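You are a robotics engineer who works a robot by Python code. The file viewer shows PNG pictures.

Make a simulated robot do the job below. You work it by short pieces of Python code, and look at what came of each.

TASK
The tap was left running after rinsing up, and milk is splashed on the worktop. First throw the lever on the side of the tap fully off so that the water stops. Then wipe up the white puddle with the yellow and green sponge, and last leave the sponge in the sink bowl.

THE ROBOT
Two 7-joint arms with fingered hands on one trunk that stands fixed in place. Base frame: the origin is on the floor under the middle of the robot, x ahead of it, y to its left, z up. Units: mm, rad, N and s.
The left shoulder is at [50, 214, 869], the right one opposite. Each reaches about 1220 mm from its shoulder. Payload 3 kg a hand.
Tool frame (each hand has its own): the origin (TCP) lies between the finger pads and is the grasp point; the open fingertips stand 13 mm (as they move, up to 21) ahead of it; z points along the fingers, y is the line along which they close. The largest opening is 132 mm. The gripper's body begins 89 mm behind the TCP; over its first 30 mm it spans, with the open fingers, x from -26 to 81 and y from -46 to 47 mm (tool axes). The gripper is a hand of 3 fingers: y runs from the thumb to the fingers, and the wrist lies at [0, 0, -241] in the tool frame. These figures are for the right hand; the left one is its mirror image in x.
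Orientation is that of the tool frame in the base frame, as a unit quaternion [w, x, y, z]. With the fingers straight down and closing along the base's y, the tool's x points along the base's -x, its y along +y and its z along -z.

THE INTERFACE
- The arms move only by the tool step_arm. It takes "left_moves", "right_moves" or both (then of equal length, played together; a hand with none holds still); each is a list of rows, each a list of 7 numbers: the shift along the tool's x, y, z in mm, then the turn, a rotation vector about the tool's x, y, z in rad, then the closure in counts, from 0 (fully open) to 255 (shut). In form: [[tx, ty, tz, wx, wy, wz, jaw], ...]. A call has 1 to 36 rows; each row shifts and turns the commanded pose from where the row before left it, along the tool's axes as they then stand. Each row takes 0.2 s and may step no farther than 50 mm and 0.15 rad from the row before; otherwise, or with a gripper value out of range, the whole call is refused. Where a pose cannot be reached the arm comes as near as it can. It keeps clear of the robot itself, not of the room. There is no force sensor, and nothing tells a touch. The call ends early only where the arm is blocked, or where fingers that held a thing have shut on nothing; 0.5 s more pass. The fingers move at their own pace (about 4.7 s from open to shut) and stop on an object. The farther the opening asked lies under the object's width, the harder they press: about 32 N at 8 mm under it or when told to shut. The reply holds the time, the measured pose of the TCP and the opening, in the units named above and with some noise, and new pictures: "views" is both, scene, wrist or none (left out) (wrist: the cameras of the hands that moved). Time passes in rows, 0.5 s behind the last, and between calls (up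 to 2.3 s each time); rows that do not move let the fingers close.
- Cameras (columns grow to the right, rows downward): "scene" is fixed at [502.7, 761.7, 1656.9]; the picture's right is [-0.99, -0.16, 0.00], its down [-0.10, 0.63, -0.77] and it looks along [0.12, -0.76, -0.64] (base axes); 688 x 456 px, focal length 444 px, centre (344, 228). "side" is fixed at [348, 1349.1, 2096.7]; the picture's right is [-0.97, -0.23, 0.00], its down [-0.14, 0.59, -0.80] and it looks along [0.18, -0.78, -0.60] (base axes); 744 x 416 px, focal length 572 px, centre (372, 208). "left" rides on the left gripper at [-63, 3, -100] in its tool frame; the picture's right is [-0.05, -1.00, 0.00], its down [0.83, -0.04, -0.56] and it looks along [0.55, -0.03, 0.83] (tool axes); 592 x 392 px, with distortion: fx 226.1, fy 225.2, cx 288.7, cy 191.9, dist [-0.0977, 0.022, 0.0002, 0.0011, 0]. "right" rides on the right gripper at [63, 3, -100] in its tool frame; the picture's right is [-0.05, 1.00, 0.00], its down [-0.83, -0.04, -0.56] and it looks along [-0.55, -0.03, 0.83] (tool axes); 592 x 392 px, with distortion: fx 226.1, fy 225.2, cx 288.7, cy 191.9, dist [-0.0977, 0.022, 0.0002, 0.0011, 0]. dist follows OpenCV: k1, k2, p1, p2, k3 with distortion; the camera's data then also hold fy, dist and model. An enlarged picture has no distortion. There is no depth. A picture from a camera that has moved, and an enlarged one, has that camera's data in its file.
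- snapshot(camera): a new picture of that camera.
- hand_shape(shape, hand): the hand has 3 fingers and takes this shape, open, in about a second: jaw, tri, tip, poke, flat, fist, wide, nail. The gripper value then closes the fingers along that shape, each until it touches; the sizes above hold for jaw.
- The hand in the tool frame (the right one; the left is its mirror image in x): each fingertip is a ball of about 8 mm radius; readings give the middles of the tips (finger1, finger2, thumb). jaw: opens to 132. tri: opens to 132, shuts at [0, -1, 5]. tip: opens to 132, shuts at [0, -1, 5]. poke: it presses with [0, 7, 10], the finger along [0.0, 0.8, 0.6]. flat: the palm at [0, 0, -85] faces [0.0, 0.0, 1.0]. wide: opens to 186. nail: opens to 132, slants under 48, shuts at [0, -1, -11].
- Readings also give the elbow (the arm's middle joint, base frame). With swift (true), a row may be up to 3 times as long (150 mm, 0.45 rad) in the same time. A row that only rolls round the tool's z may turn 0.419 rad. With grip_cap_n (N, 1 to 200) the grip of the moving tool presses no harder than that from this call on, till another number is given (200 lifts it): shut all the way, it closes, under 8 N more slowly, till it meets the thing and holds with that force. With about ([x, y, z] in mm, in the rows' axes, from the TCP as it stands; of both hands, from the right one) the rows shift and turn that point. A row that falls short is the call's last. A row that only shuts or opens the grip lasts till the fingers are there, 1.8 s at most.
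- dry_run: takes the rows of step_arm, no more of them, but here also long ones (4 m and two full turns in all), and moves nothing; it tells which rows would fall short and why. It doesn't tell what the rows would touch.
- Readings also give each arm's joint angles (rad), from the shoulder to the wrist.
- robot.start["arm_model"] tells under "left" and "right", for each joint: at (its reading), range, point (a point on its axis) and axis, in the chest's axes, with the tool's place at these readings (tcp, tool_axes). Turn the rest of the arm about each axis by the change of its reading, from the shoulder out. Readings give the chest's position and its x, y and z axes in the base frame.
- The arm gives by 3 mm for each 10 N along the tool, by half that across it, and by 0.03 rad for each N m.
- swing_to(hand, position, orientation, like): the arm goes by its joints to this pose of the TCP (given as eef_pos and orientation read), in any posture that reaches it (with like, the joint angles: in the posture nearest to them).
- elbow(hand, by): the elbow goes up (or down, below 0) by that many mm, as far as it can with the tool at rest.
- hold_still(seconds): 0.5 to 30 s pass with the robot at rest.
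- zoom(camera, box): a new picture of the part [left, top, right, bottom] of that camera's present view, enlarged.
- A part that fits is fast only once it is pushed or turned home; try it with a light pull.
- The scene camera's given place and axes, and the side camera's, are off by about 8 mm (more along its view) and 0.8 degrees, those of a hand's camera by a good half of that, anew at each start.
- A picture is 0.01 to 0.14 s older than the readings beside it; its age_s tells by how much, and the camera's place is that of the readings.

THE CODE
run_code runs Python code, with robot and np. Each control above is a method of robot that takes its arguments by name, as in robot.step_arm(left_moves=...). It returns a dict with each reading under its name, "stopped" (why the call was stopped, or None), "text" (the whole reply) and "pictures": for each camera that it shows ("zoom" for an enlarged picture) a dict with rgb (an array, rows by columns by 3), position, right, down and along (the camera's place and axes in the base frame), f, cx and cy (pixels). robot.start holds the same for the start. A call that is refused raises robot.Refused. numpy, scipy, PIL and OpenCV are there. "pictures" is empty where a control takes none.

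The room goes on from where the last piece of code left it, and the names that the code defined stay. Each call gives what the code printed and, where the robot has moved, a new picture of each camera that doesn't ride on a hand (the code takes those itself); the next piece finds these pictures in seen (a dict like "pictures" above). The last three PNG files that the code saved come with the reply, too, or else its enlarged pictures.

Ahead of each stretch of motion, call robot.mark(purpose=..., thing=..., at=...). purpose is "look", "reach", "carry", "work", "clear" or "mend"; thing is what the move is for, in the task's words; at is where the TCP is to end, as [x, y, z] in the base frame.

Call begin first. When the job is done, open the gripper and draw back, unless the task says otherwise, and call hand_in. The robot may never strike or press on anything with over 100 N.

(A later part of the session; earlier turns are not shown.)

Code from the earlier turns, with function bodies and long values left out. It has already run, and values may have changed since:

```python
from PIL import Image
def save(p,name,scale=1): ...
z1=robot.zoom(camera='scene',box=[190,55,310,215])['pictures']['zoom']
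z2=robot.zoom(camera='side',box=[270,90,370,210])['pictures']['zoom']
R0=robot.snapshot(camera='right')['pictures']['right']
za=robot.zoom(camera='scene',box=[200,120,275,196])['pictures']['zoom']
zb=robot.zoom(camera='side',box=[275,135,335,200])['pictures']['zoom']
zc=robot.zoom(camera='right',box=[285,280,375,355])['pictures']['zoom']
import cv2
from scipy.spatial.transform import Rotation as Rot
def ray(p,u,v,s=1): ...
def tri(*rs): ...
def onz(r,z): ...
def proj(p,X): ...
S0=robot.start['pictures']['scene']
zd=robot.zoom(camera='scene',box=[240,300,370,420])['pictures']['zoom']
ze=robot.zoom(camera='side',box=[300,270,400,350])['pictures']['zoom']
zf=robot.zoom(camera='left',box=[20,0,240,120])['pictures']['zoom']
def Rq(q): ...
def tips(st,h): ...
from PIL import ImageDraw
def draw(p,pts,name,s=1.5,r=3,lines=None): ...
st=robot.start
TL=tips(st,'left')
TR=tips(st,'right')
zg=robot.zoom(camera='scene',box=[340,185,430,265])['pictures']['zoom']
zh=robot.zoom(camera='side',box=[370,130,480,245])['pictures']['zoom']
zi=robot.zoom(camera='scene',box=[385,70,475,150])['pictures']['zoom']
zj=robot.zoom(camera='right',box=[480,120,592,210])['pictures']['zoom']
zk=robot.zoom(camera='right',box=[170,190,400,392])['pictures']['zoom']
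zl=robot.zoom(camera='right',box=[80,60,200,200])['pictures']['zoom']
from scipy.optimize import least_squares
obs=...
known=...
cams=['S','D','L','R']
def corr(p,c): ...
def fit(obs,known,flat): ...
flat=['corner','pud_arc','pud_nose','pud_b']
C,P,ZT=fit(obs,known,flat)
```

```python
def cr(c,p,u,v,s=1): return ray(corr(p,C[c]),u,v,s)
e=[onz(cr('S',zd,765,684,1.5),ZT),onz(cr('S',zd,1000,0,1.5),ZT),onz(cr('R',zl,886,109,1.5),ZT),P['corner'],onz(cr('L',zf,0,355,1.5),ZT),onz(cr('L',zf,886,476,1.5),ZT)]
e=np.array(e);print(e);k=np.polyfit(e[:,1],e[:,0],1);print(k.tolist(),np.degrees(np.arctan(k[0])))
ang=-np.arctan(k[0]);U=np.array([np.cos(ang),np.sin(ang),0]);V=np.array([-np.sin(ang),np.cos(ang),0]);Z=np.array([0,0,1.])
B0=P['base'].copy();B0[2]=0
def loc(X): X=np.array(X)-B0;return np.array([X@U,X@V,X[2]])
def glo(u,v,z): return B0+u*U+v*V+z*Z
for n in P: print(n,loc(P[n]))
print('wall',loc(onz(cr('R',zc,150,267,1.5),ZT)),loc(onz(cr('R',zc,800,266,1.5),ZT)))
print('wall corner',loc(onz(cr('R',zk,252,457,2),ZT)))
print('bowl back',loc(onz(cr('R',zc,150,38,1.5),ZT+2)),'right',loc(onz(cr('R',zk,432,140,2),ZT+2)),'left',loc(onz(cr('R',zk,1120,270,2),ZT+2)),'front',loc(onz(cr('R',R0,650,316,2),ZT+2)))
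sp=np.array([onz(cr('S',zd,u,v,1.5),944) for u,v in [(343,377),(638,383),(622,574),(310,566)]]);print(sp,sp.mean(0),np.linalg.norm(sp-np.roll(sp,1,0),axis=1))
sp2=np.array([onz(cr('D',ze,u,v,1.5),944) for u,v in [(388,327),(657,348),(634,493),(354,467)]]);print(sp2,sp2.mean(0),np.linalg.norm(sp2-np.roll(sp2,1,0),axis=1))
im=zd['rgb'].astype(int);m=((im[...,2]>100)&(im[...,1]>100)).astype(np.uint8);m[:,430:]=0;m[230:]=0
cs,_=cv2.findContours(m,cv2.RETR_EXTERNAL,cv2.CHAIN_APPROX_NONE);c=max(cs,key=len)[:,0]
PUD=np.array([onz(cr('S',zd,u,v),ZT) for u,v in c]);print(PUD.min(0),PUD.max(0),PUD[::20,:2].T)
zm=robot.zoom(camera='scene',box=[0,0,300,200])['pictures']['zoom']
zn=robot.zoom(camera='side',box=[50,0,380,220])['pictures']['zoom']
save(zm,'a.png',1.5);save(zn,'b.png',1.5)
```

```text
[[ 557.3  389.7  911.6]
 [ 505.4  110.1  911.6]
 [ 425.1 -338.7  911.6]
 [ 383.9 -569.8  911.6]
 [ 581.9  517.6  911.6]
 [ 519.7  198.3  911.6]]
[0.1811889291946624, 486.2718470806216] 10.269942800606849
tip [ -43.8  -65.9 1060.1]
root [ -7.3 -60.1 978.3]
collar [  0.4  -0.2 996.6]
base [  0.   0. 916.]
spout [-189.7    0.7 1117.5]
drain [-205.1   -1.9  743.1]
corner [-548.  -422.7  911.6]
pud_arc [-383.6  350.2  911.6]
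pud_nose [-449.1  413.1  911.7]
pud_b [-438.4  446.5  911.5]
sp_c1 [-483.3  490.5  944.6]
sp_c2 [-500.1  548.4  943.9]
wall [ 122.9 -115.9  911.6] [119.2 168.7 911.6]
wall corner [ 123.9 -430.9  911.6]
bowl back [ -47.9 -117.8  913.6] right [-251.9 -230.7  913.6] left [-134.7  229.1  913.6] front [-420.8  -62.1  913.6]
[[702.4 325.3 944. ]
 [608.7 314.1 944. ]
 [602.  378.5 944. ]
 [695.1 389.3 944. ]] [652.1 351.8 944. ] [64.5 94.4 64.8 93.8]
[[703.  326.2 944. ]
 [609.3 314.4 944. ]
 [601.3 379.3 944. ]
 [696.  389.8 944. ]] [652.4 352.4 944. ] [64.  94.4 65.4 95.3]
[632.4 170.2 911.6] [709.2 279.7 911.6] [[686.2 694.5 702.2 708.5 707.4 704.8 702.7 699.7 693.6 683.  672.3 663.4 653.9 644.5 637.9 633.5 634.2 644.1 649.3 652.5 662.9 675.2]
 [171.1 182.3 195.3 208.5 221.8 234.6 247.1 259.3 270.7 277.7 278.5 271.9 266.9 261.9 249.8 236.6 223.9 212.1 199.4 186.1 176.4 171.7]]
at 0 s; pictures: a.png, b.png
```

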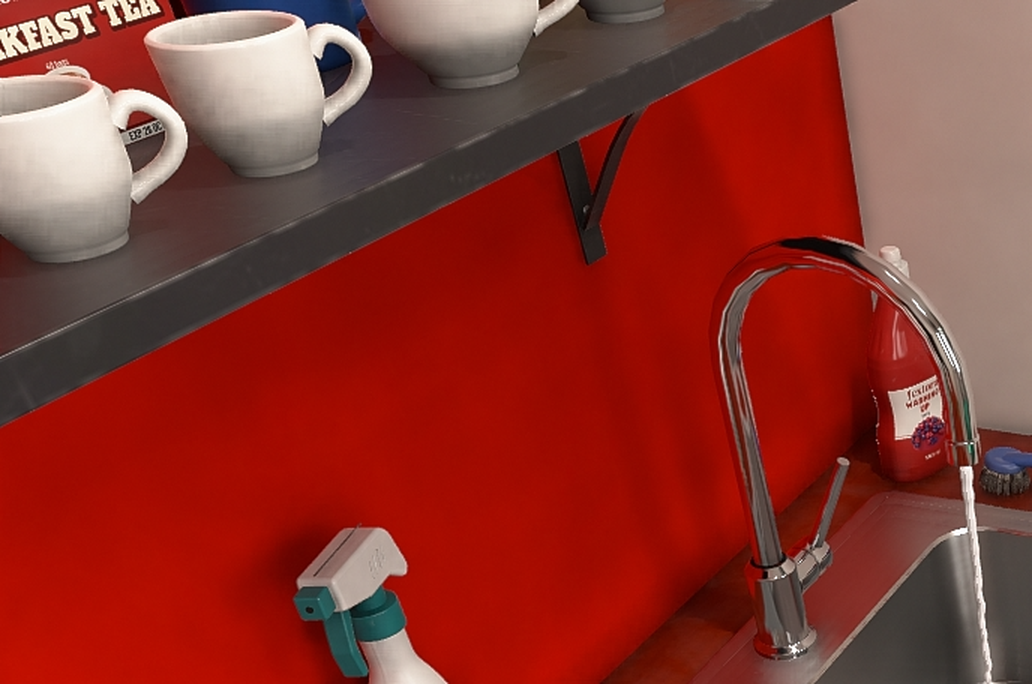

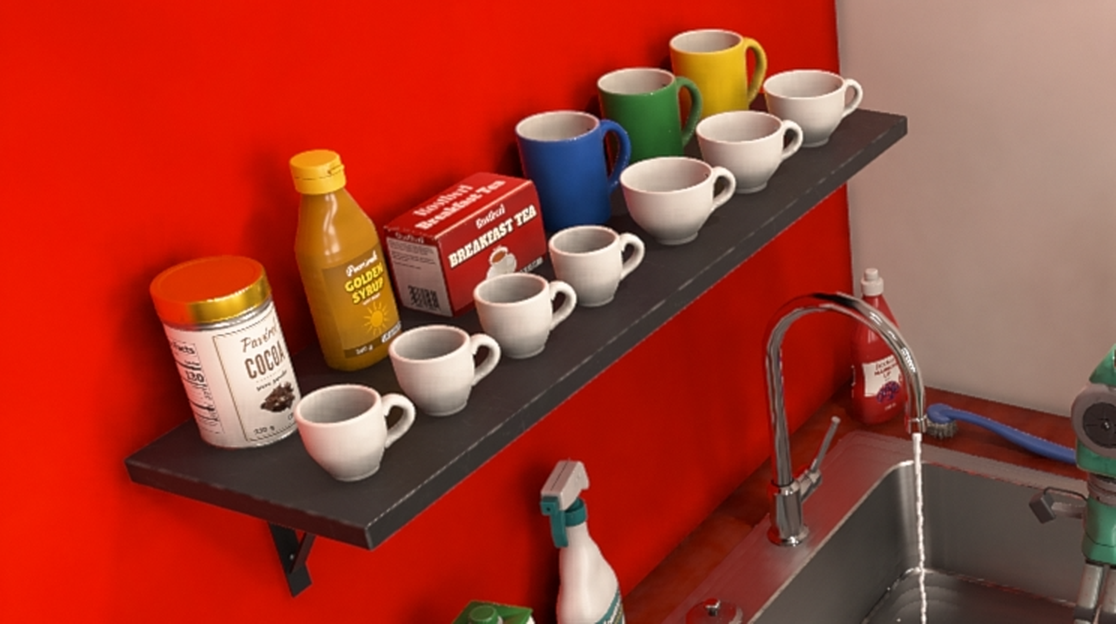

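```python
def onplane(r,n,p):
    o,d=r;return o+d*((p-o)@n)/(d@n)
a=onplane(cr('D',zn,126,462,1.5),U,glo(122,0,0));print('shelf back left top',loc(a))
for u,v in [(368,528),(906,117)]: print(loc(onz(cr('D',zn,u,v,1.5),a[2])),onz(cr('D',zn,u,v,1.5),a[2]))
for u,v in [(238,130),(255,75),(305,52),(360,70),(410,120),(432,200)]: print('spout',loc(onplane(cr('S',z1,u,v),V,B0)))
print('bottle top',loc(tri(cr('S',z1,372,52),cr('D',z2,391,20),cr('R',R0,404,780,2))[0]))
print('drum axis',[loc(onplane(cr('R',zc,u,v,1.5),U,B0)) for u,v in [(280,245),(349,245),(349,194),(349,296)]])
print('rod dia',31/1.5/zc['f']*((P['tip']-zc['position'])@zc['along']))
AM=robot.start['arm_model'];CH=np.array(robot.start['chest position'])
def fk(h,q):
    m=AM[h];T=np.eye(4);pts=[]
    for i in range(7):
        p=np.array(m['point'][i]);a=np.array(m['axis'][i]);pts.append(T[:3,:3]@p+T[:3,3]+CH)
        Rm=Rot.from_rotvec(a*(q[i]-m['at'][i])).as_matrix();Ti=np.eye(4);Ti[:3,:3]=Rm;Ti[:3,3]=p-Rm@p;T=T@Ti
    return T[:3,:3]@np.array(m['tcp'])+T[:3,3]+CH,T[:3,:3]@np.array(m['tool_axes']).T,np.array(pts)
print(fk('right',st['right_joint angles']))
```

```text
shelf back left top [ 122.   744.9 1424.8]
[-112.6  741.9 1424.8] [1019.9  498.5 1424.8]
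[-109.8 -160.4 1424.8] [ 861.9 -389.8 1424.8]
spout [  -3.8    0.  1183.1]
spout [ -32.5   -0.  1236.5]
spout [ -85.7    0.  1262.5]
spout [-135.4   -0.  1253. ]
spout [-176.5   -0.  1215.1]
spout [-189.     0.  1143.7]
bottle top [  29.  -313.2 1136.1]
drum axis [array([ -0. , -69.8, 965.6]), array([ -0. , -44.4, 965.5]), array([  0. , -42.4, 946.5]), array([ -0. , -46.4, 983.5])]
rod dia 9.524929894803188
(array([ 454.1, -278.2, 1175. ]), array([[-1. ,  0.1,  0. ],
       [ 0.1,  1. , -0. ],
       [-0. ,  0. , -1. ]]), array([[  49.6, -213.4,  868.7],
       [  52.9, -213.9, 1105.2],
       [  59.2, -214.9, 1256.6],
       [ 207.4, -238.6, 1493.6],
       [ 281.5, -250.5, 1503.6],
       [ 453.5, -278.2, 1416.3],
       [ 453.7, -278.2, 1356.3]]))
at 0 s; pictures: none, as the robot has not moved
```

```python
def toolR(pitch,yaw):
    p=np.radians(pitch);y=np.radians(yaw)
    h=U*np.cos(y)+V*np.sin(y);z=h*np.cos(p)-Z*np.sin(p);yy=np.cross(Z,h);x=np.cross(yy,z)
    return np.array([x,yy,z]).T
def ik(h,X,Rm,q0):
    rg=np.array(AM[h]['range']);w=np.linalg.norm(AM[h]['axis'],axis=1)
    def r(q):
        p,R_,_=fk(h,q);return np.concatenate([p-X,300*Rot.from_matrix(R_.T@Rm).as_rotvec(),0.5*w*(q-q0)])
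    s=least_squares(r,np.clip(q0,rg[:,0]+1e-4,rg[:,1]-1e-4),bounds=(rg[:,0],rg[:,1]))
    return s.x,np.linalg.norm(s.fun[:6])
def rows_from(p0,R0_,poses,jaws):
    rows=[];p=np.array(p0,float);Rm=R0_
    for (X,R1),j in zip(poses,jaws):
        rows.append([float(a) for a in list(Rm.T@(X-p))+list(Rot.from_matrix(Rm.T@R1).as_rotvec())]+[int(j)]);p=X;Rm=R1
    return rows
q0=np.array(st['right_joint angles'])
pR=np.array(st['right_eef_pos']);RR=Rq(st['right_orientation'])
for pitch in (10,20,30,40):
  for yaw in (15,22):
    for u in (-90,-10,30):
        q,e=ik('right',glo(u,-68,1045),toolR(pitch,yaw),q0)
        print(pitch,yaw,u,q.round(2).tolist(),round(e,1),loc(fk('right',q)[2][3]),loc(fk('right',q)[2][5]))
for pitch in (20,30):
    print(robot.dry_run(right_moves=rows_from(pR,RR,[(glo(-110,-85,1055),toolR(pitch,20)),(glo(30,-68,1045),toolR(pitch,20))],[255,255]))['text'])
```

```text
10 15 -90 [0.23, 0.32, -0.15, 0.22, -0.71, -0.05, -0.71] 0.0 [-540.8  -77.9 1215.2] [-319.5 -129.6 1086.9]
10 15 -10 [0.19, 0.43, 0.04, -0.02, 0.57, 0.21, -2.13] 21.3 [-520.  -158.3 1085.5] [-261.3 -124.3 1087.1]
10 15 30 [0.18, 0.42, 0.03, -0.02, 0.49, 0.21, -2.05] 59.8 [-519.4 -150.  1087.1] [-260.5 -117.  1087. ]
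10 22 -90 [0.26, 0.33, -0.16, 0.21, -0.97, -0.09, -0.48] 0.0 [-535.8  -87.3 1198.3] [-310.3 -157.1 1086.9]
10 22 -10 [0.21, 0.43, 0.08, -0.01, 0.82, 0.24, -2.41] 32.9 [-523.  -181.8 1082.9] [-264.5 -146.6 1088.3]
10 22 30 [0.2, 0.43, 0.06, -0.01, 0.73, 0.23, -2.31] 70.4 [-521.6 -172.4 1084.2] [-263.2 -136.7 1089.3]
20 15 -90 [-0.19, 0.3, 0.38, 0.15, 0.55, 0.19, -2.67] 0.0 [-556.7 -162.  1201.9] [-309.  -126.6 1127.5]
20 15 -10 [0.17, 0.4, 0.04, -0.02, 0.38, 0.27, -1.97] 28.8 [-519.  -146.3 1112.9] [-259.3 -121.9 1121.9]
20 15 30 [0.17, 0.41, 0.03, -0.02, 0.35, 0.26, -1.94] 66.8 [-518.7 -141.7 1109.4] [-259. -117. 1116.]
20 22 -90 [-0.12, 0.31, 0.36, 0.14, 0.7, 0.24, -2.8] 0.0 [-552.5 -178.6 1189.5] [-300.3 -152.9 1127.5]
20 22 -10 [0.2, 0.41, 0.06, -0.01, 0.58, 0.29, -2.19] 38.4 [-520.7 -168.5 1110.3] [-261.2 -142.9 1121.4]
20 22 30 [0.19, 0.41, 0.05, -0.02, 0.53, 0.28, -2.15] 75.6 [-520.  -161.9 1107.5] [-260.6 -135.  1116.6]
30 15 -90 [0.17, 0.3, 0.05, 0.14, 0.39, 0.24, -2.1] 0.0 [-540.9 -151.5 1237.9] [-291.9 -122.1 1165.6]
30 15 -10 [0.16, 0.39, 0.03, -0.02, 0.27, 0.33, -1.88] 44.4 [-519.5 -137.1 1132.9] [-259.9 -117.5 1151.6]
30 15 30 [0.15, 0.39, 0.03, -0.02, 0.25, 0.31, -1.87] 81.2 [-519.1 -134.7 1127.2] [-259.4 -114.5 1142.4]
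30 22 -90 [0.19, 0.32, 0.08, 0.12, 0.54, 0.28, -2.31] 0.0 [-537.7 -173.3 1219.7] [-283.8 -146.2 1165.6]
30 22 -10 [0.18, 0.39, 0.05, -0.02, 0.42, 0.34, -2.06] 52.0 [-520.3 -156.3 1131.2] [-260.8 -136.4 1150.7]
30 22 30 [0.18, 0.39, 0.04, -0.02, 0.4, 0.32, -2.04] 88.3 [-519.7 -152.  1126. ] [-260.1 -130.8 1142.3]
40 15 -90 [0.16, 0.34, 0.02, 0.03, 0.21, 0.39, -1.86] 0.0 [-528.9 -134.2 1198.1] [-268.6 -115.8 1200. ]
40 15 -10 [0.15, 0.38, 0.02, -0.02, 0.19, 0.38, -1.83] 65.5 [-520.7 -129.9 1148.1] [-261.7 -112.4 1175.5]
40 15 30 [0.15, 0.38, 0.02, -0.02, 0.19, 0.36, -1.82] 100.9 [-520.1 -128.7 1141.5] [-260.7 -110.8 1164.7]
40 22 -90 [0.18, 0.36, 0.04, -0.02, 0.33, 0.44, -1.99] 3.2 [-523.1 -151.5 1162.3] [-265.1 -136.8 1198.8]
40 22 -10 [0.17, 0.38, 0.04, -0.02, 0.31, 0.39, -1.98] 71.4 [-521.  -145.6 1147.1] [-262.  -128.5 1174.6]
40 22 30 [0.17, 0.38, 0.04, -0.02, 0.3, 0.37, -1.97] 106.5 [-520.3 -143.  1140.8] [-261.  -125.  1164.4]
every row is in reach
right fingertips at the last pose, as now bent (base frame): [[1003.0, -249.0, 1032.0], [1011.0, -248.0, 1055.0], [1032.0, -395.0, 1044.0]]
every row is in reach
right fingertips at the last pose, as now bent (base frame): [[1001.0, -250.0, 1032.0], [1013.0, -248.0, 1053.0], [1032.0, -396.0, 1043.0]]
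at 0 s; pictures: scene, side
```

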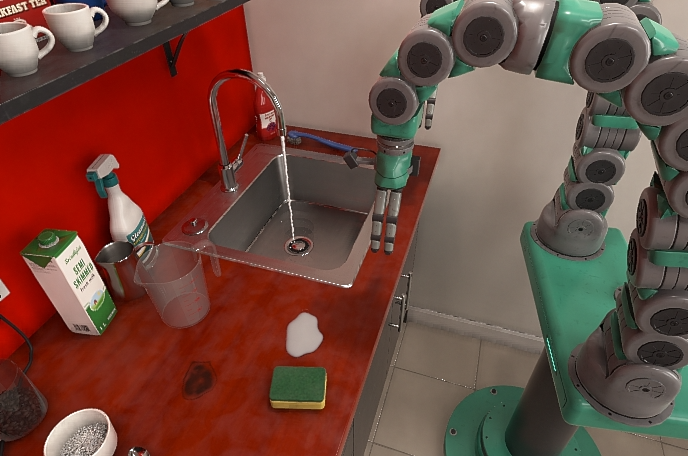

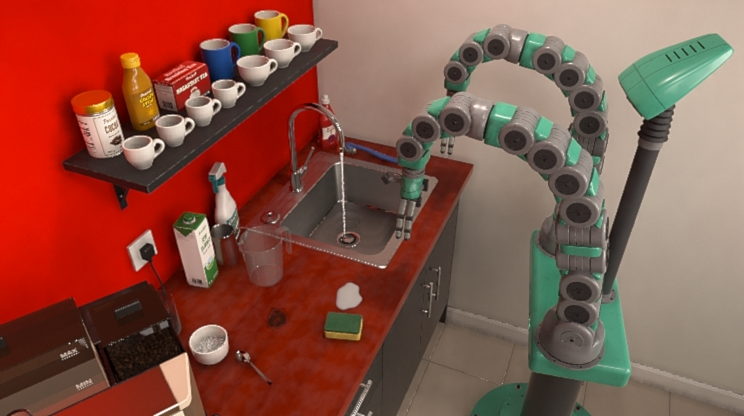

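```python
from scipy.interpolate import CubicSpline
from scipy.spatial.transform import Slerp
CMD={h:(np.array(st[h+'_eef_pos'],float),Rq(st[h+'_orientation'])) for h in ('left','right')}
def ease(n):
    t=np.arange(1,n+1)/n;return t*t*(3-2*t)
def path(h,wps,R1,n,rot_end=1.0,rot_start=0.0):
    p0,R0_=CMD[h];W=np.array([p0]+list(wps));d=np.r_[0,np.cumsum(np.linalg.norm(np.diff(W,axis=0),axis=1))];d/=d[-1]
    cs=CubicSpline(d,W,bc_type='natural');sl=Slerp([0,1],Rot.from_matrix([R0_,R1]))
    return [(cs(s),sl(np.clip((s-rot_start)/(rot_end-rot_start),0,1)).as_matrix()) for s in ease(n)]
def go(h,poses,jaw,dry=False,**kw):
    global last
    jaws=jaw if hasattr(jaw,'__len__') else [jaw]*len(poses)
    rows=rows_from(*CMD[h],poses,jaws);A=np.array(rows)
    print('max step',np.linalg.norm(A[:,:3],axis=1).max().round(1),np.linalg.norm(A[:,3:6],axis=1).max().round(3),len(rows))
    if dry:
        t=robot.dry_run(**{h+'_moves':rows})['text'];print(t);return t
    last=r=robot.step_arm(**{h+'_moves':rows},**kw)
    CMD[h]=(np.array(poses[-1][0]),poses[-1][1])
    print('t',r['t'],'stopped',r['stopped'],'pos',r[h+'_eef_pos'],'err',np.array(r[h+'_eef_pos'])-CMD[h][0],'rot err deg',np.degrees(Rot.from_matrix(CMD[h][1].T@Rq(r[h+'_orientation'])).as_rotvec()),'gap',r[h+'_finger_gap'],r[h+'_fingertips'],r[h+'_joint angles'],r[h+'_elbow'])
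    if r['stopped']: print(r['text'])
    return r
RT=toolR(22,18)
pre=glo(-100,-76,1054)
ps=path('right',[glo(-330,-122,1110),glo(-200,-106,1076),pre],RT,19,rot_end=0.92)
if 'every row is in reach' in go('right',ps,255,dry=True):
    robot.mark(purpose='reach',thing='lever on the side of the tap',at=pre.tolist())
    r=go('right',ps,255,views='wrist')
    R1=r['pictures']['right'];draw(R1,[P['tip'],P['root'],P['collar']],'a.png',2)
    zz=robot.zoom(camera='scene',box=[190,80,370,200])['pictures']['zoom'];draw(corr(zz,C['S']),tips(r,'right'),'b.png')
```

```text
max step 35.7 0.104 19
every row is in reach
right fingertips at the last pose, as now bent (base frame): [[876.0, -234.0, 1041.0], [885.0, -233.0, 1063.0], [900.0, -381.0, 1052.0]]
max step 35.7 0.104 19
t 4.3 stopped None pos [885.3, -305.7, 1052.8] err [-1.2  2.8 -1.2] rot err deg [-0.2  0.2 -0.3] gap 26.0 [[12.0, 18.2, 6.4], [-11.9, 19.8, 5.4], [0.1, -26.5, 4.7]] [-0.377, 0.157, 0.588, 0.328, -0.508, 0.01, -2.143] [393.6, -373.5, 1247.9]
at 5 s; pictures: scene, side, a.png, b.png
```

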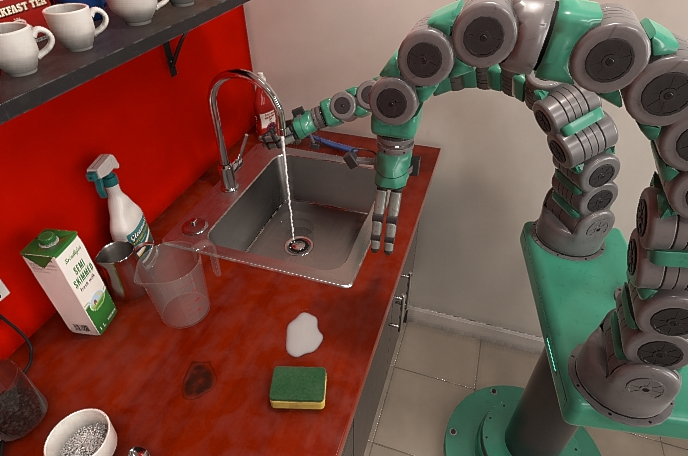

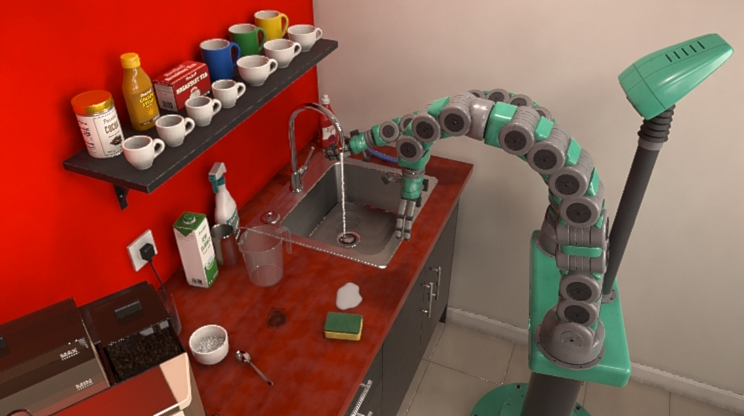

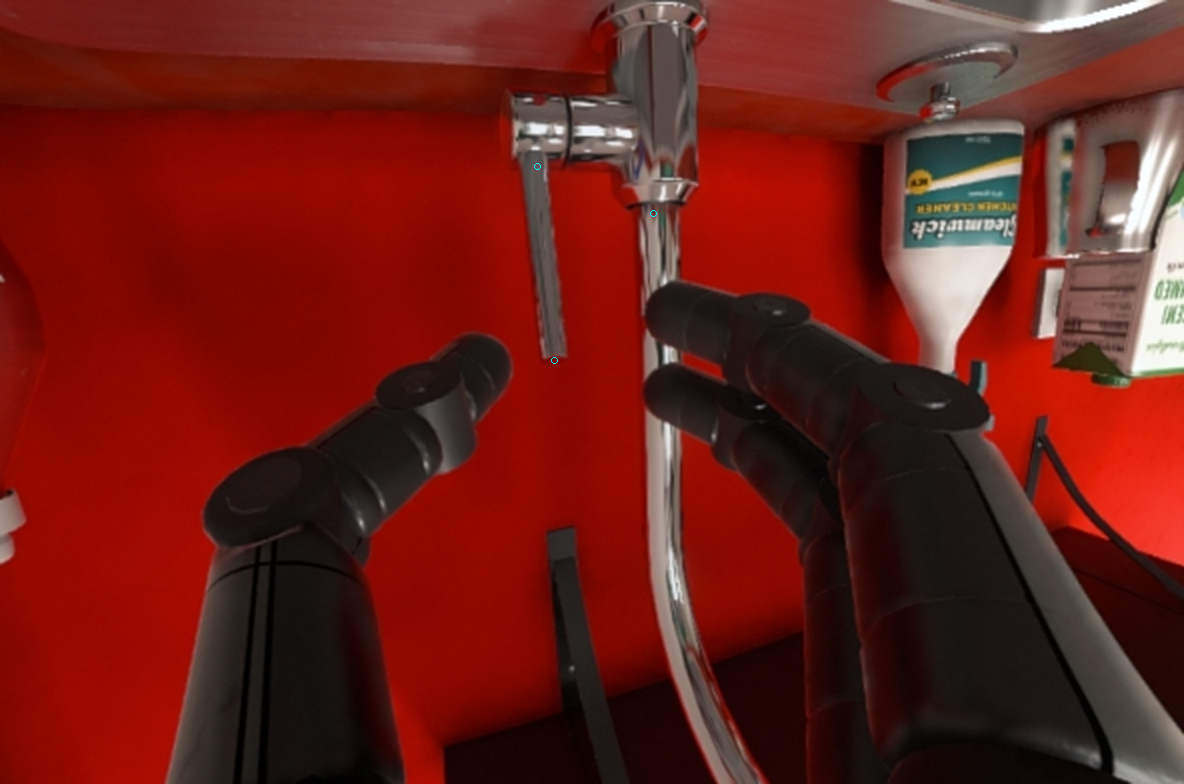

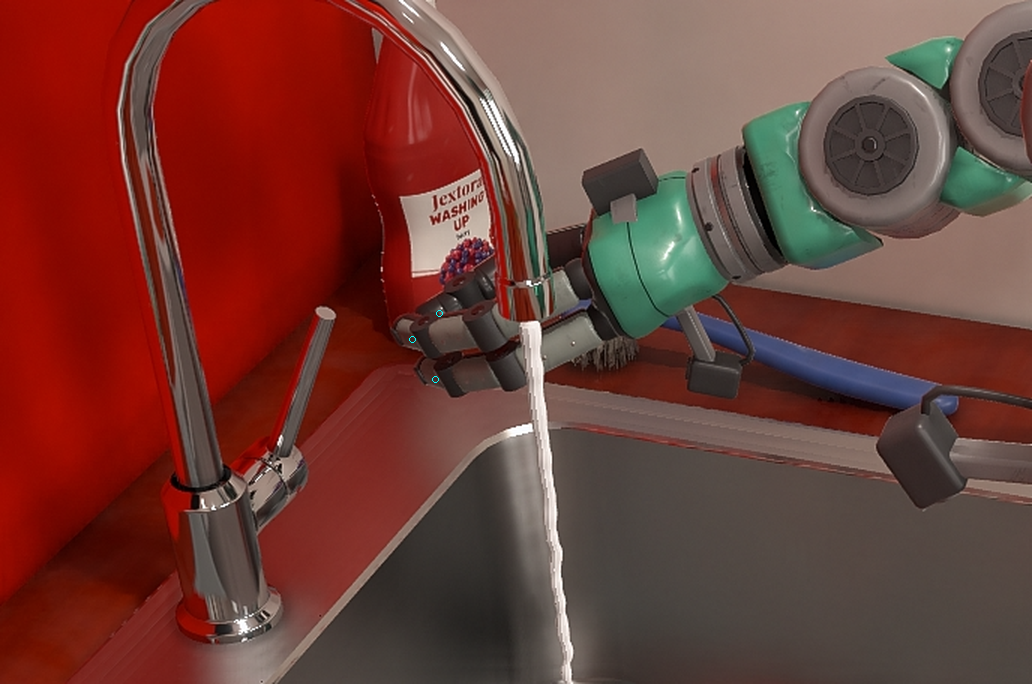

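```python
r=robot.snapshot(camera='right');print(r['text']);R1=r['pictures']['right']
zr=robot.zoom(camera='right',box=[200,0,420,230])['pictures']['zoom']
draw(corr(zr,C['R']),[P['tip'],P['root'],P['collar']]+(list(tips(r,'right')) if 'right_eef_pos' in r else []),'a.png',2)
```

```text
taken
at 5 s; pictures: a.png
```

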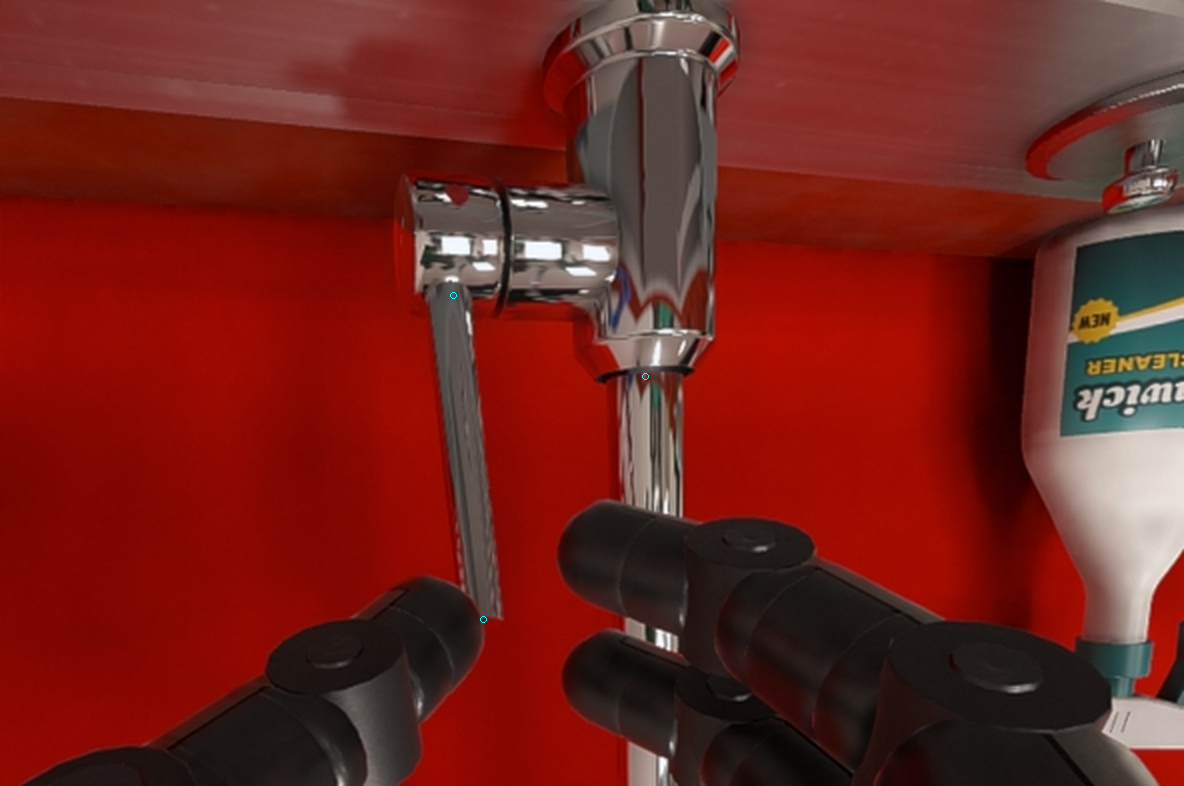

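```python
balls=np.array([[12,8,5],[-12,8,5],[0,-9,4.]])
def lever(th,rho):
    t=np.radians(th);return glo(-rho*np.sin(t),-59-6.9*rho/105,965+rho*np.cos(t))
def tcp_for(th,rho=78):
    a=lever(th,0);d=lever(th,105)-a;d/=np.linalg.norm(d)
    def r(X):
        Bs=X+balls@RT.T;ds=np.linalg.norm(np.cross(Bs-a,d),axis=1)
        return [min(ds[:2])-12.75,ds[2]-12.75,(Bs[2]-a)@d-rho]
    return least_squares(r,lever(th,rho)-25*RT[:,2]).x
for th in (25,20,10,0,-10): print(th,loc(tcp_for(th)))
off=-2*V
end=tcp_for(0)+off
ps=path('right',[tcp_for(25)+off,tcp_for(12)+off,end],RT,14)
print(np.array([loc(p[0]) for p in ps]))
if 'every row is in reach' in go('right',ps,255,dry=True):
    robot.mark(purpose='work',thing='lever on the side of the tap',at=end.tolist())
    r=go('right',ps,255)
    zr=robot.zoom(camera='right',box=[170,0,450,260])['pictures']['zoom']
    draw(corr(zr,C['R']),[lever(t,105) for t in (25,10,5,0,-5)]+list(tips(r,'right')),'a.png',2)
    zz=robot.zoom(camera='scene',box=[200,120,275,196])['pictures']['zoom'];draw(corr(zz,C['S']),[lever(t,105) for t in (25,10,5,0,-5)],'b.png')
```

```text
25 [ -48.5  -63.9 1032.2]
20 [ -42.4  -64.3 1035.7]
10 [ -29.2  -65.1 1040.9]
0 [ -15.   -66.  1043.7]
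-10 [  -0.5  -66.8 1043.8]
[[ -98.8  -75.6 1053. ]
 [ -95.3  -74.6 1050.3]
 [ -90.   -73.1 1046.2]
 [ -83.2  -71.3 1041.4]
 [ -75.4  -69.3 1036.6]
 [ -66.8  -67.6 1032.7]
 [ -57.9  -66.4 1030.9]
 [ -49.1  -65.9 1032. ]
 [ -40.8  -66.2 1035.7]
 [ -32.9  -66.9 1039.7]
 [ -25.8  -67.4 1041.9]
 [ -20.1  -67.7 1043. ]
 [ -16.4  -67.9 1043.5]
 [ -15.   -68.  1043.7]]
max step 9.5 0.0 14
every row is in reach
right fingertips at the last pose, as now bent (base frame): [[971.0, -305.0, 1030.0], [980.0, -304.0, 1052.0], [978.0, -330.0, 1042.0]]
max step 9.5 0.0 14
t 8.2 stopped None pos [970.0, -310.1, 1041.4] err [-1.6  5.6 -2.3] rot err deg [-0.2  0.1 -0.4] gap 0.2 [[11.6, -1.0, 2.5], [-12.1, 1.3, 3.8], [0.5, 0.1, 0.3]] [-0.531, 0.281, 0.541, 0.178, 0.503, 0.126, -2.848] [472.2, -302.0, 1214.4]
at 8 s; pictures: scene, side, a.png, b.png
```

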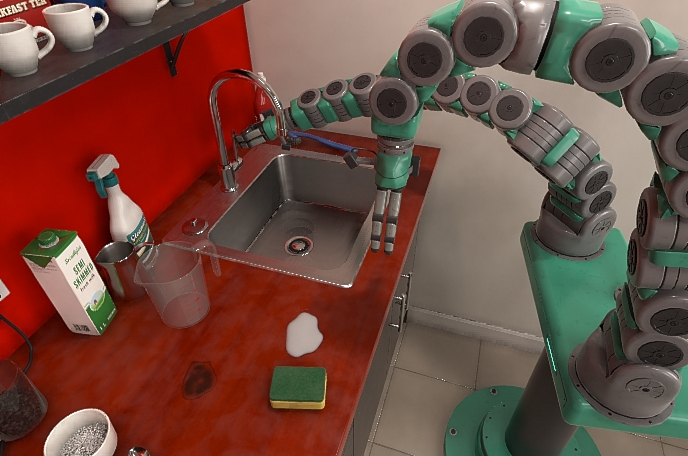

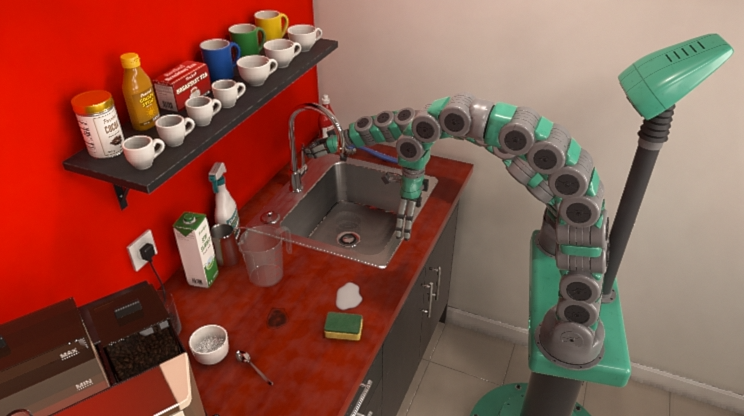

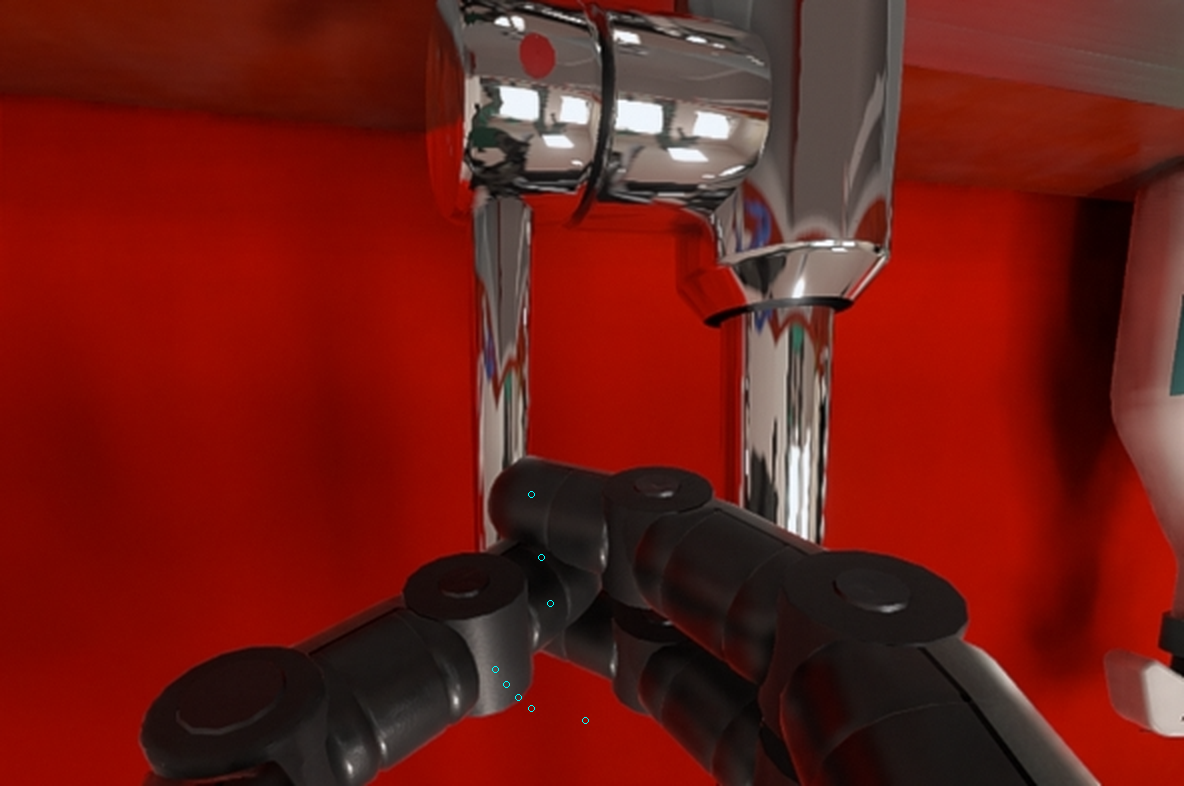

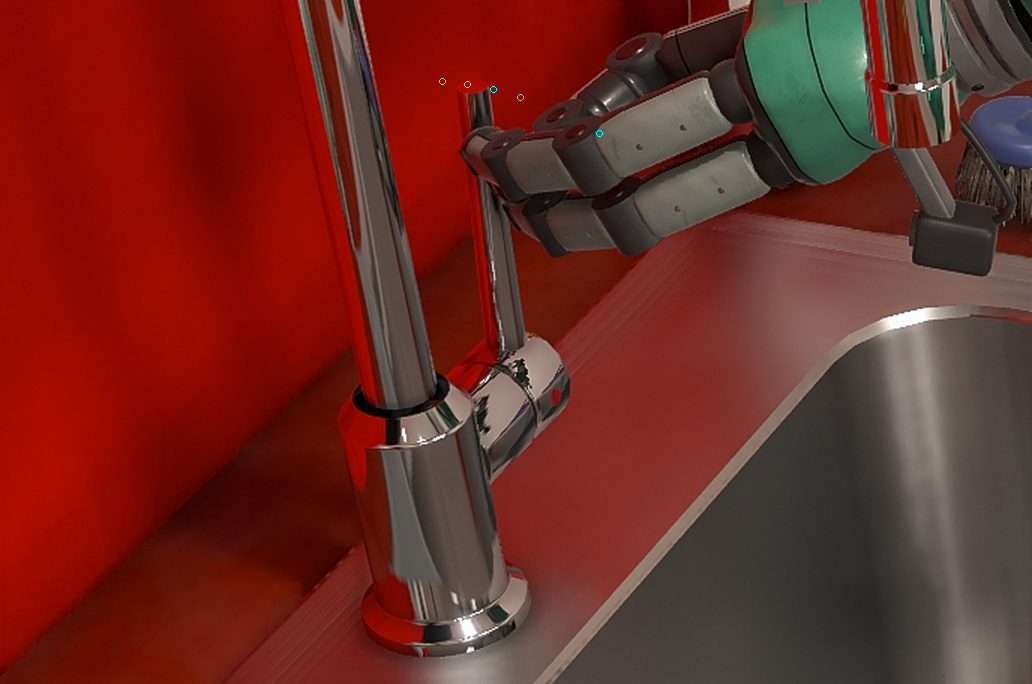

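```python
end2=CMD['right'][0]+3.5*U-4*V
robot.mark(purpose='work',thing='lever on the side of the tap',at=end2.tolist())
r=go('right',path('right',[end2],RT,3),255)
print([loc(t) for t in tips(r,'right')])
zz2=robot.zoom(camera='scene',box=[200,120,275,196])['pictures']['zoom'];draw(corr(zz2,C['S']),[lever(t,105) for t in (25,10,5,0,-5)],'b.png')
```

```text
max step 2.6 0.0 3
t 9.2 stopped None pos [971.8, -314.7, 1041.7] err [-2.5  5.6 -2. ] rot err deg [-0.5  0.1 -0.4] gap 0.2 [[12.4, 0.6, 4.1], [-11.9, 3.1, 5.6], [0.5, 0.1, 0.3]] [-0.531, 0.284, 0.541, 0.171, 0.506, 0.134, -2.845] [473.9, -303.2, 1214.2]
[array([ -16. ,  -66.7, 1028.7]), array([  -6.8,  -60.9, 1050.6]), array([ -14.9,  -66.8, 1041.1])]
at 9 s; pictures: scene, side, b.png
```

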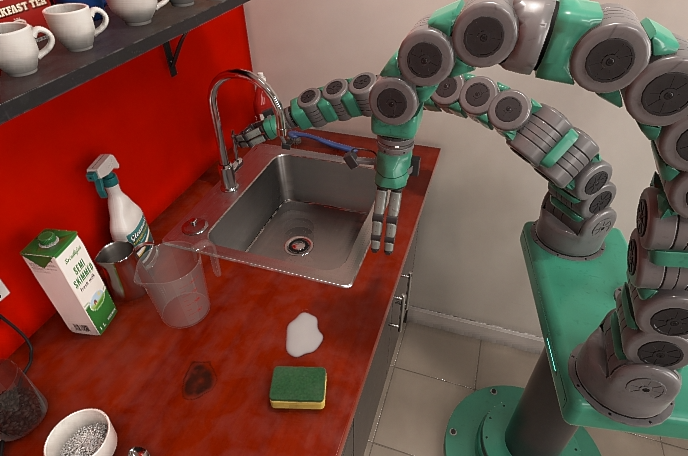

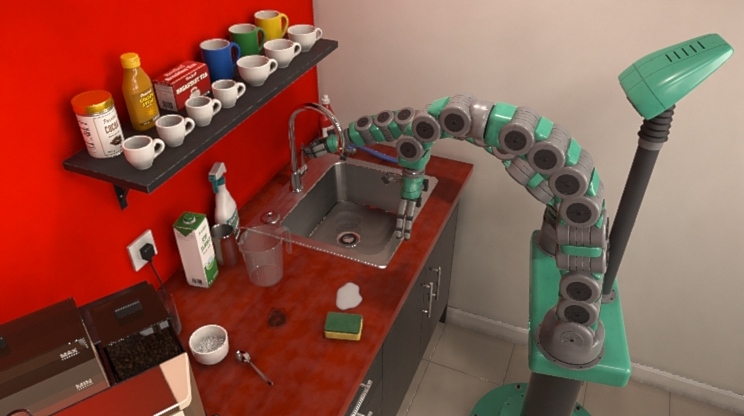

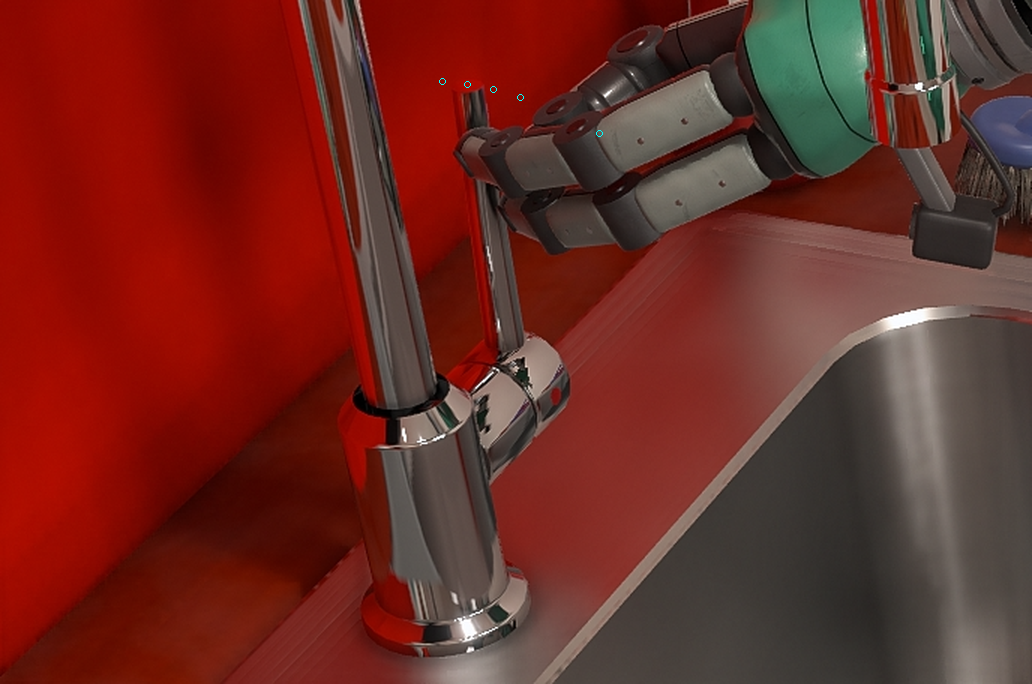

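```python
end3=CMD['right'][0]+3*U-1.5*V
robot.mark(purpose='work',thing='lever on the side of the tap',at=end3.tolist())
r=go('right',path('right',[end3],RT,2),255)
print([loc(t) for t in tips(r,'right')])
zz3=robot.zoom(camera='scene',box=[200,120,275,196])['pictures']['zoom']
A=np.hstack([z['rgb'][30:250,270:400] for z in (zz,zz2,zz3)]);save({'rgb':A},'a.png',3)
```

```text
max step 1.7 0.0 2
t 9.8 stopped None pos [972.0, -316.2, 1042.2] err [-5.   6.1 -1.5] rot err deg [-0.7  0.3 -0.5] gap 0.2 [[12.4, 1.9, 3.9], [-12.3, 5.7, 5.1], [0.0, 1.7, -0.7]] [-0.529, 0.286, 0.539, 0.169, 0.506, 0.138, -2.84] [475.1, -304.0, 1213.0]
[array([ -16.2,  -66.9, 1029.2]), array([  -7.5,  -59.9, 1051.6]), array([ -15.7,  -66.9, 1042.5])]
at 10 s; pictures: scene, side, a.png
```

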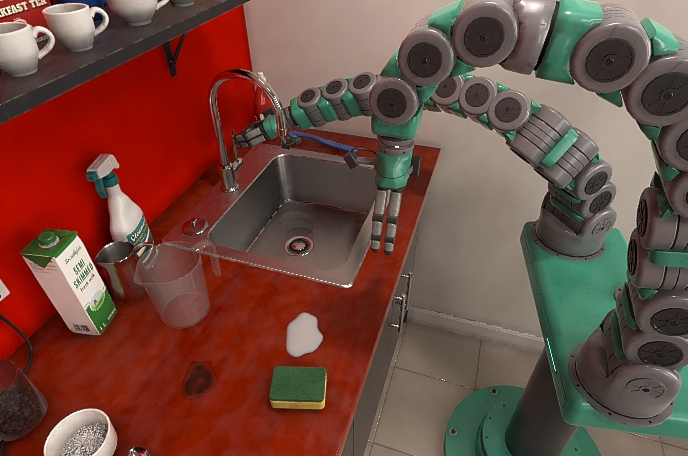

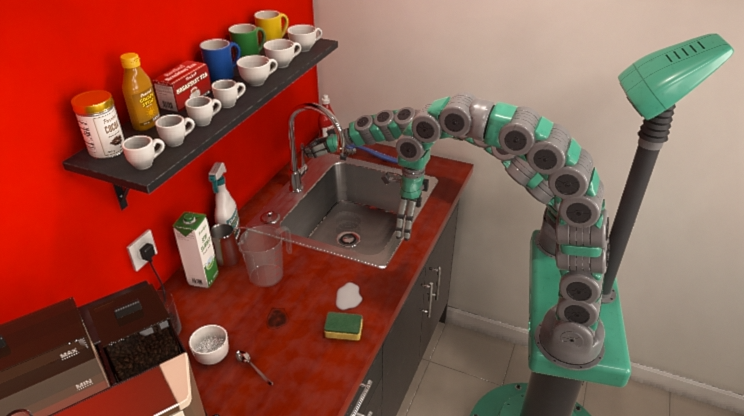

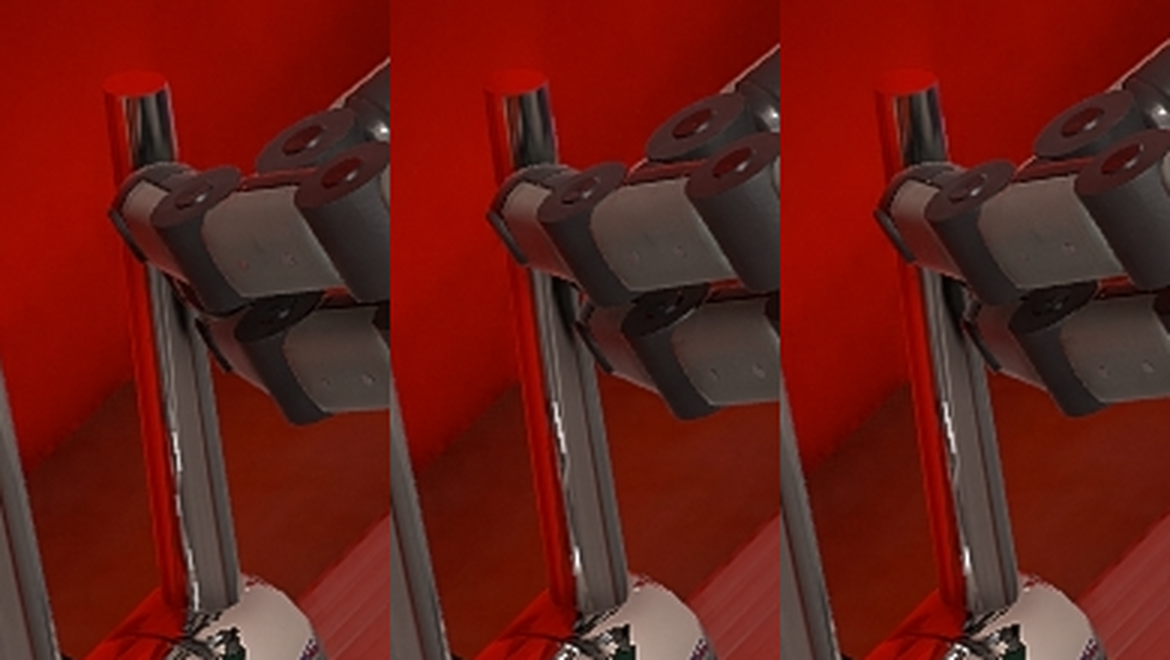

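```python
ps=path('right',[glo(-100,-86,1056),glo(-200,-110,1076),glo(-330,-126,1110),pR],RR,20,rot_start=0.15)
jw=[255]*6+[0]*14
if 'every row is in reach' in go('right',ps,jw,dry=True):
    robot.mark(purpose='clear',thing='lever on the side of the tap',at=pR.tolist())
    r=go('right',ps,jw)
    zz4=robot.zoom(camera='scene',box=[200,120,275,196])['pictures']['zoom'];draw(corr(zz4,C['S']),[lever(t,105) for t in (25,10,5,0,-5)],'b.png')
```

```text
max step 40.7 0.106 20
every row is in reach
right fingertips at the last pose, as now bent (base frame): [[443.0, -276.0, 1171.0], [467.0, -275.0, 1170.0], [455.0, -278.0, 1175.0]]
max step 40.7 0.106 20
t 14.3 stopped None pos [453.0, -278.3, 1175.2] err [-2.4  1.1  0. ] rot err deg [ 0.1 -0.1  0.1] gap 132.0 [[12.3, 73.5, 5.0], [-12.2, 74.2, 5.3], [0.6, -74.8, 4.8]] [0.417, 0.005, -0.159, 0.342, 0.325, 0.581, -1.808] [219.3, -192.0, 1486.1]
at 14 s; pictures: scene, side, b.png
```

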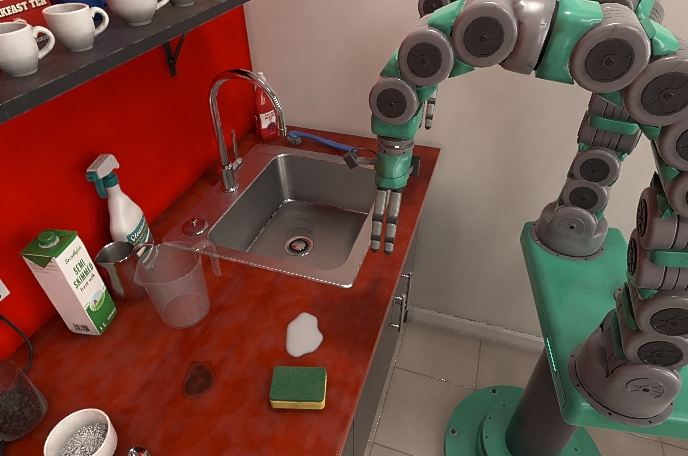

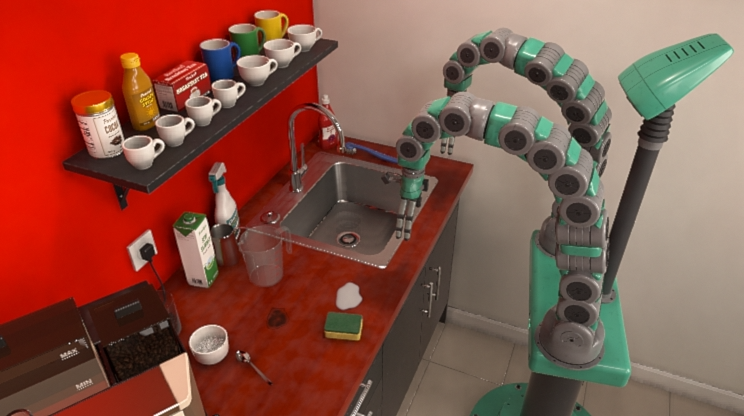

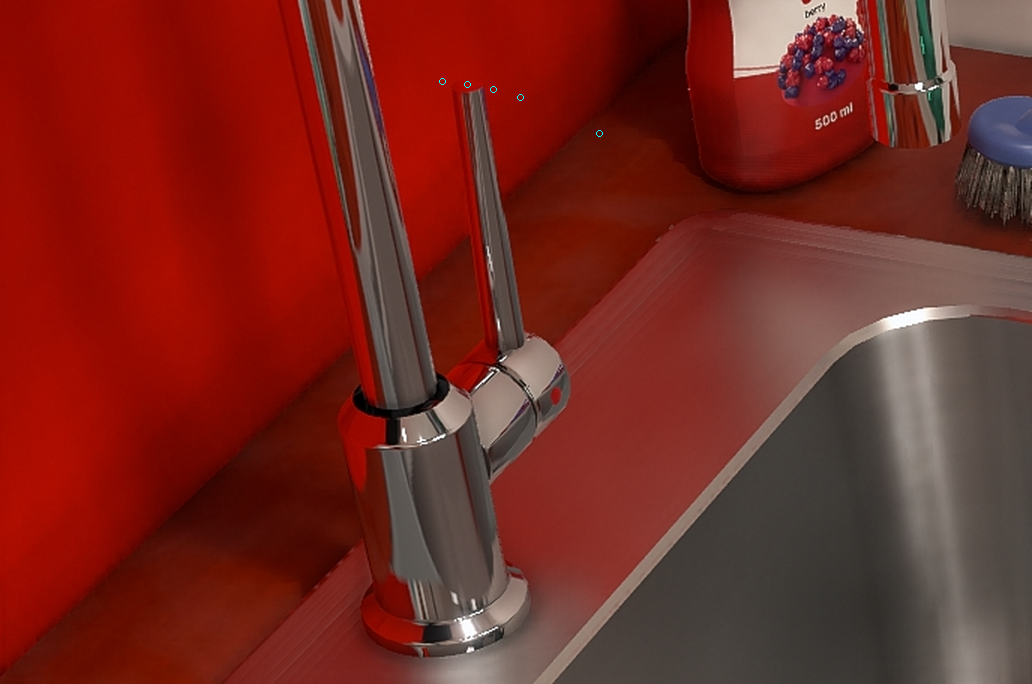

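```python
def downR(deg):
    a=np.radians(deg);y=np.array([-np.sin(a),np.cos(a),0]);z=-Z;return np.array([np.cross(y,z),y,z]).T
RS=downR(6.7);SC=np.array([652.2,352.1,0])
hov=SC+[0,0,1000]
ps=path('left',[np.array([620,300,1075.]),hov],RS,13)
if 'every row is in reach' in go('left',ps,75,dry=True):
    robot.mark(purpose='reach',thing='yellow and green sponge',at=[652.2,352.1,940])
    r=go('left',ps,75)
    L1=robot.snapshot(camera='left')['pictures']['left']
    zs=robot.zoom(camera='left',box=[150,20,500,260])['pictures']['zoom']
    draw(corr(zs,C['L']),list(sp)+[P['pud_nose'],P['pud_b'],P['pud_arc']],'a.png',2,lines=[PUD[::4]])
```

```text
max step 34.9 0.027 13
every row is in reach
left fingertips at the last pose, as now bent (base frame): [[655.0, 427.0, 995.0], [631.0, 424.0, 995.0], [660.0, 278.0, 996.0]]
max step 34.9 0.027 13
t 17.4 stopped None pos [652.7, 353.0, 1000.2] err [0.5 0.9 0.2] rot err deg [0.2 0.  0. ] gap 92.3 [[-11.7, 53.5, 4.7], [12.1, 54.5, 5.2], [-0.4, -54.7, 4.6]] [0.086, 0.206, 0.106, 0.264, -0.171, 0.487, 1.497] [421.4, 310.5, 1368.5]
at 17 s; pictures: scene, side, a.png
```

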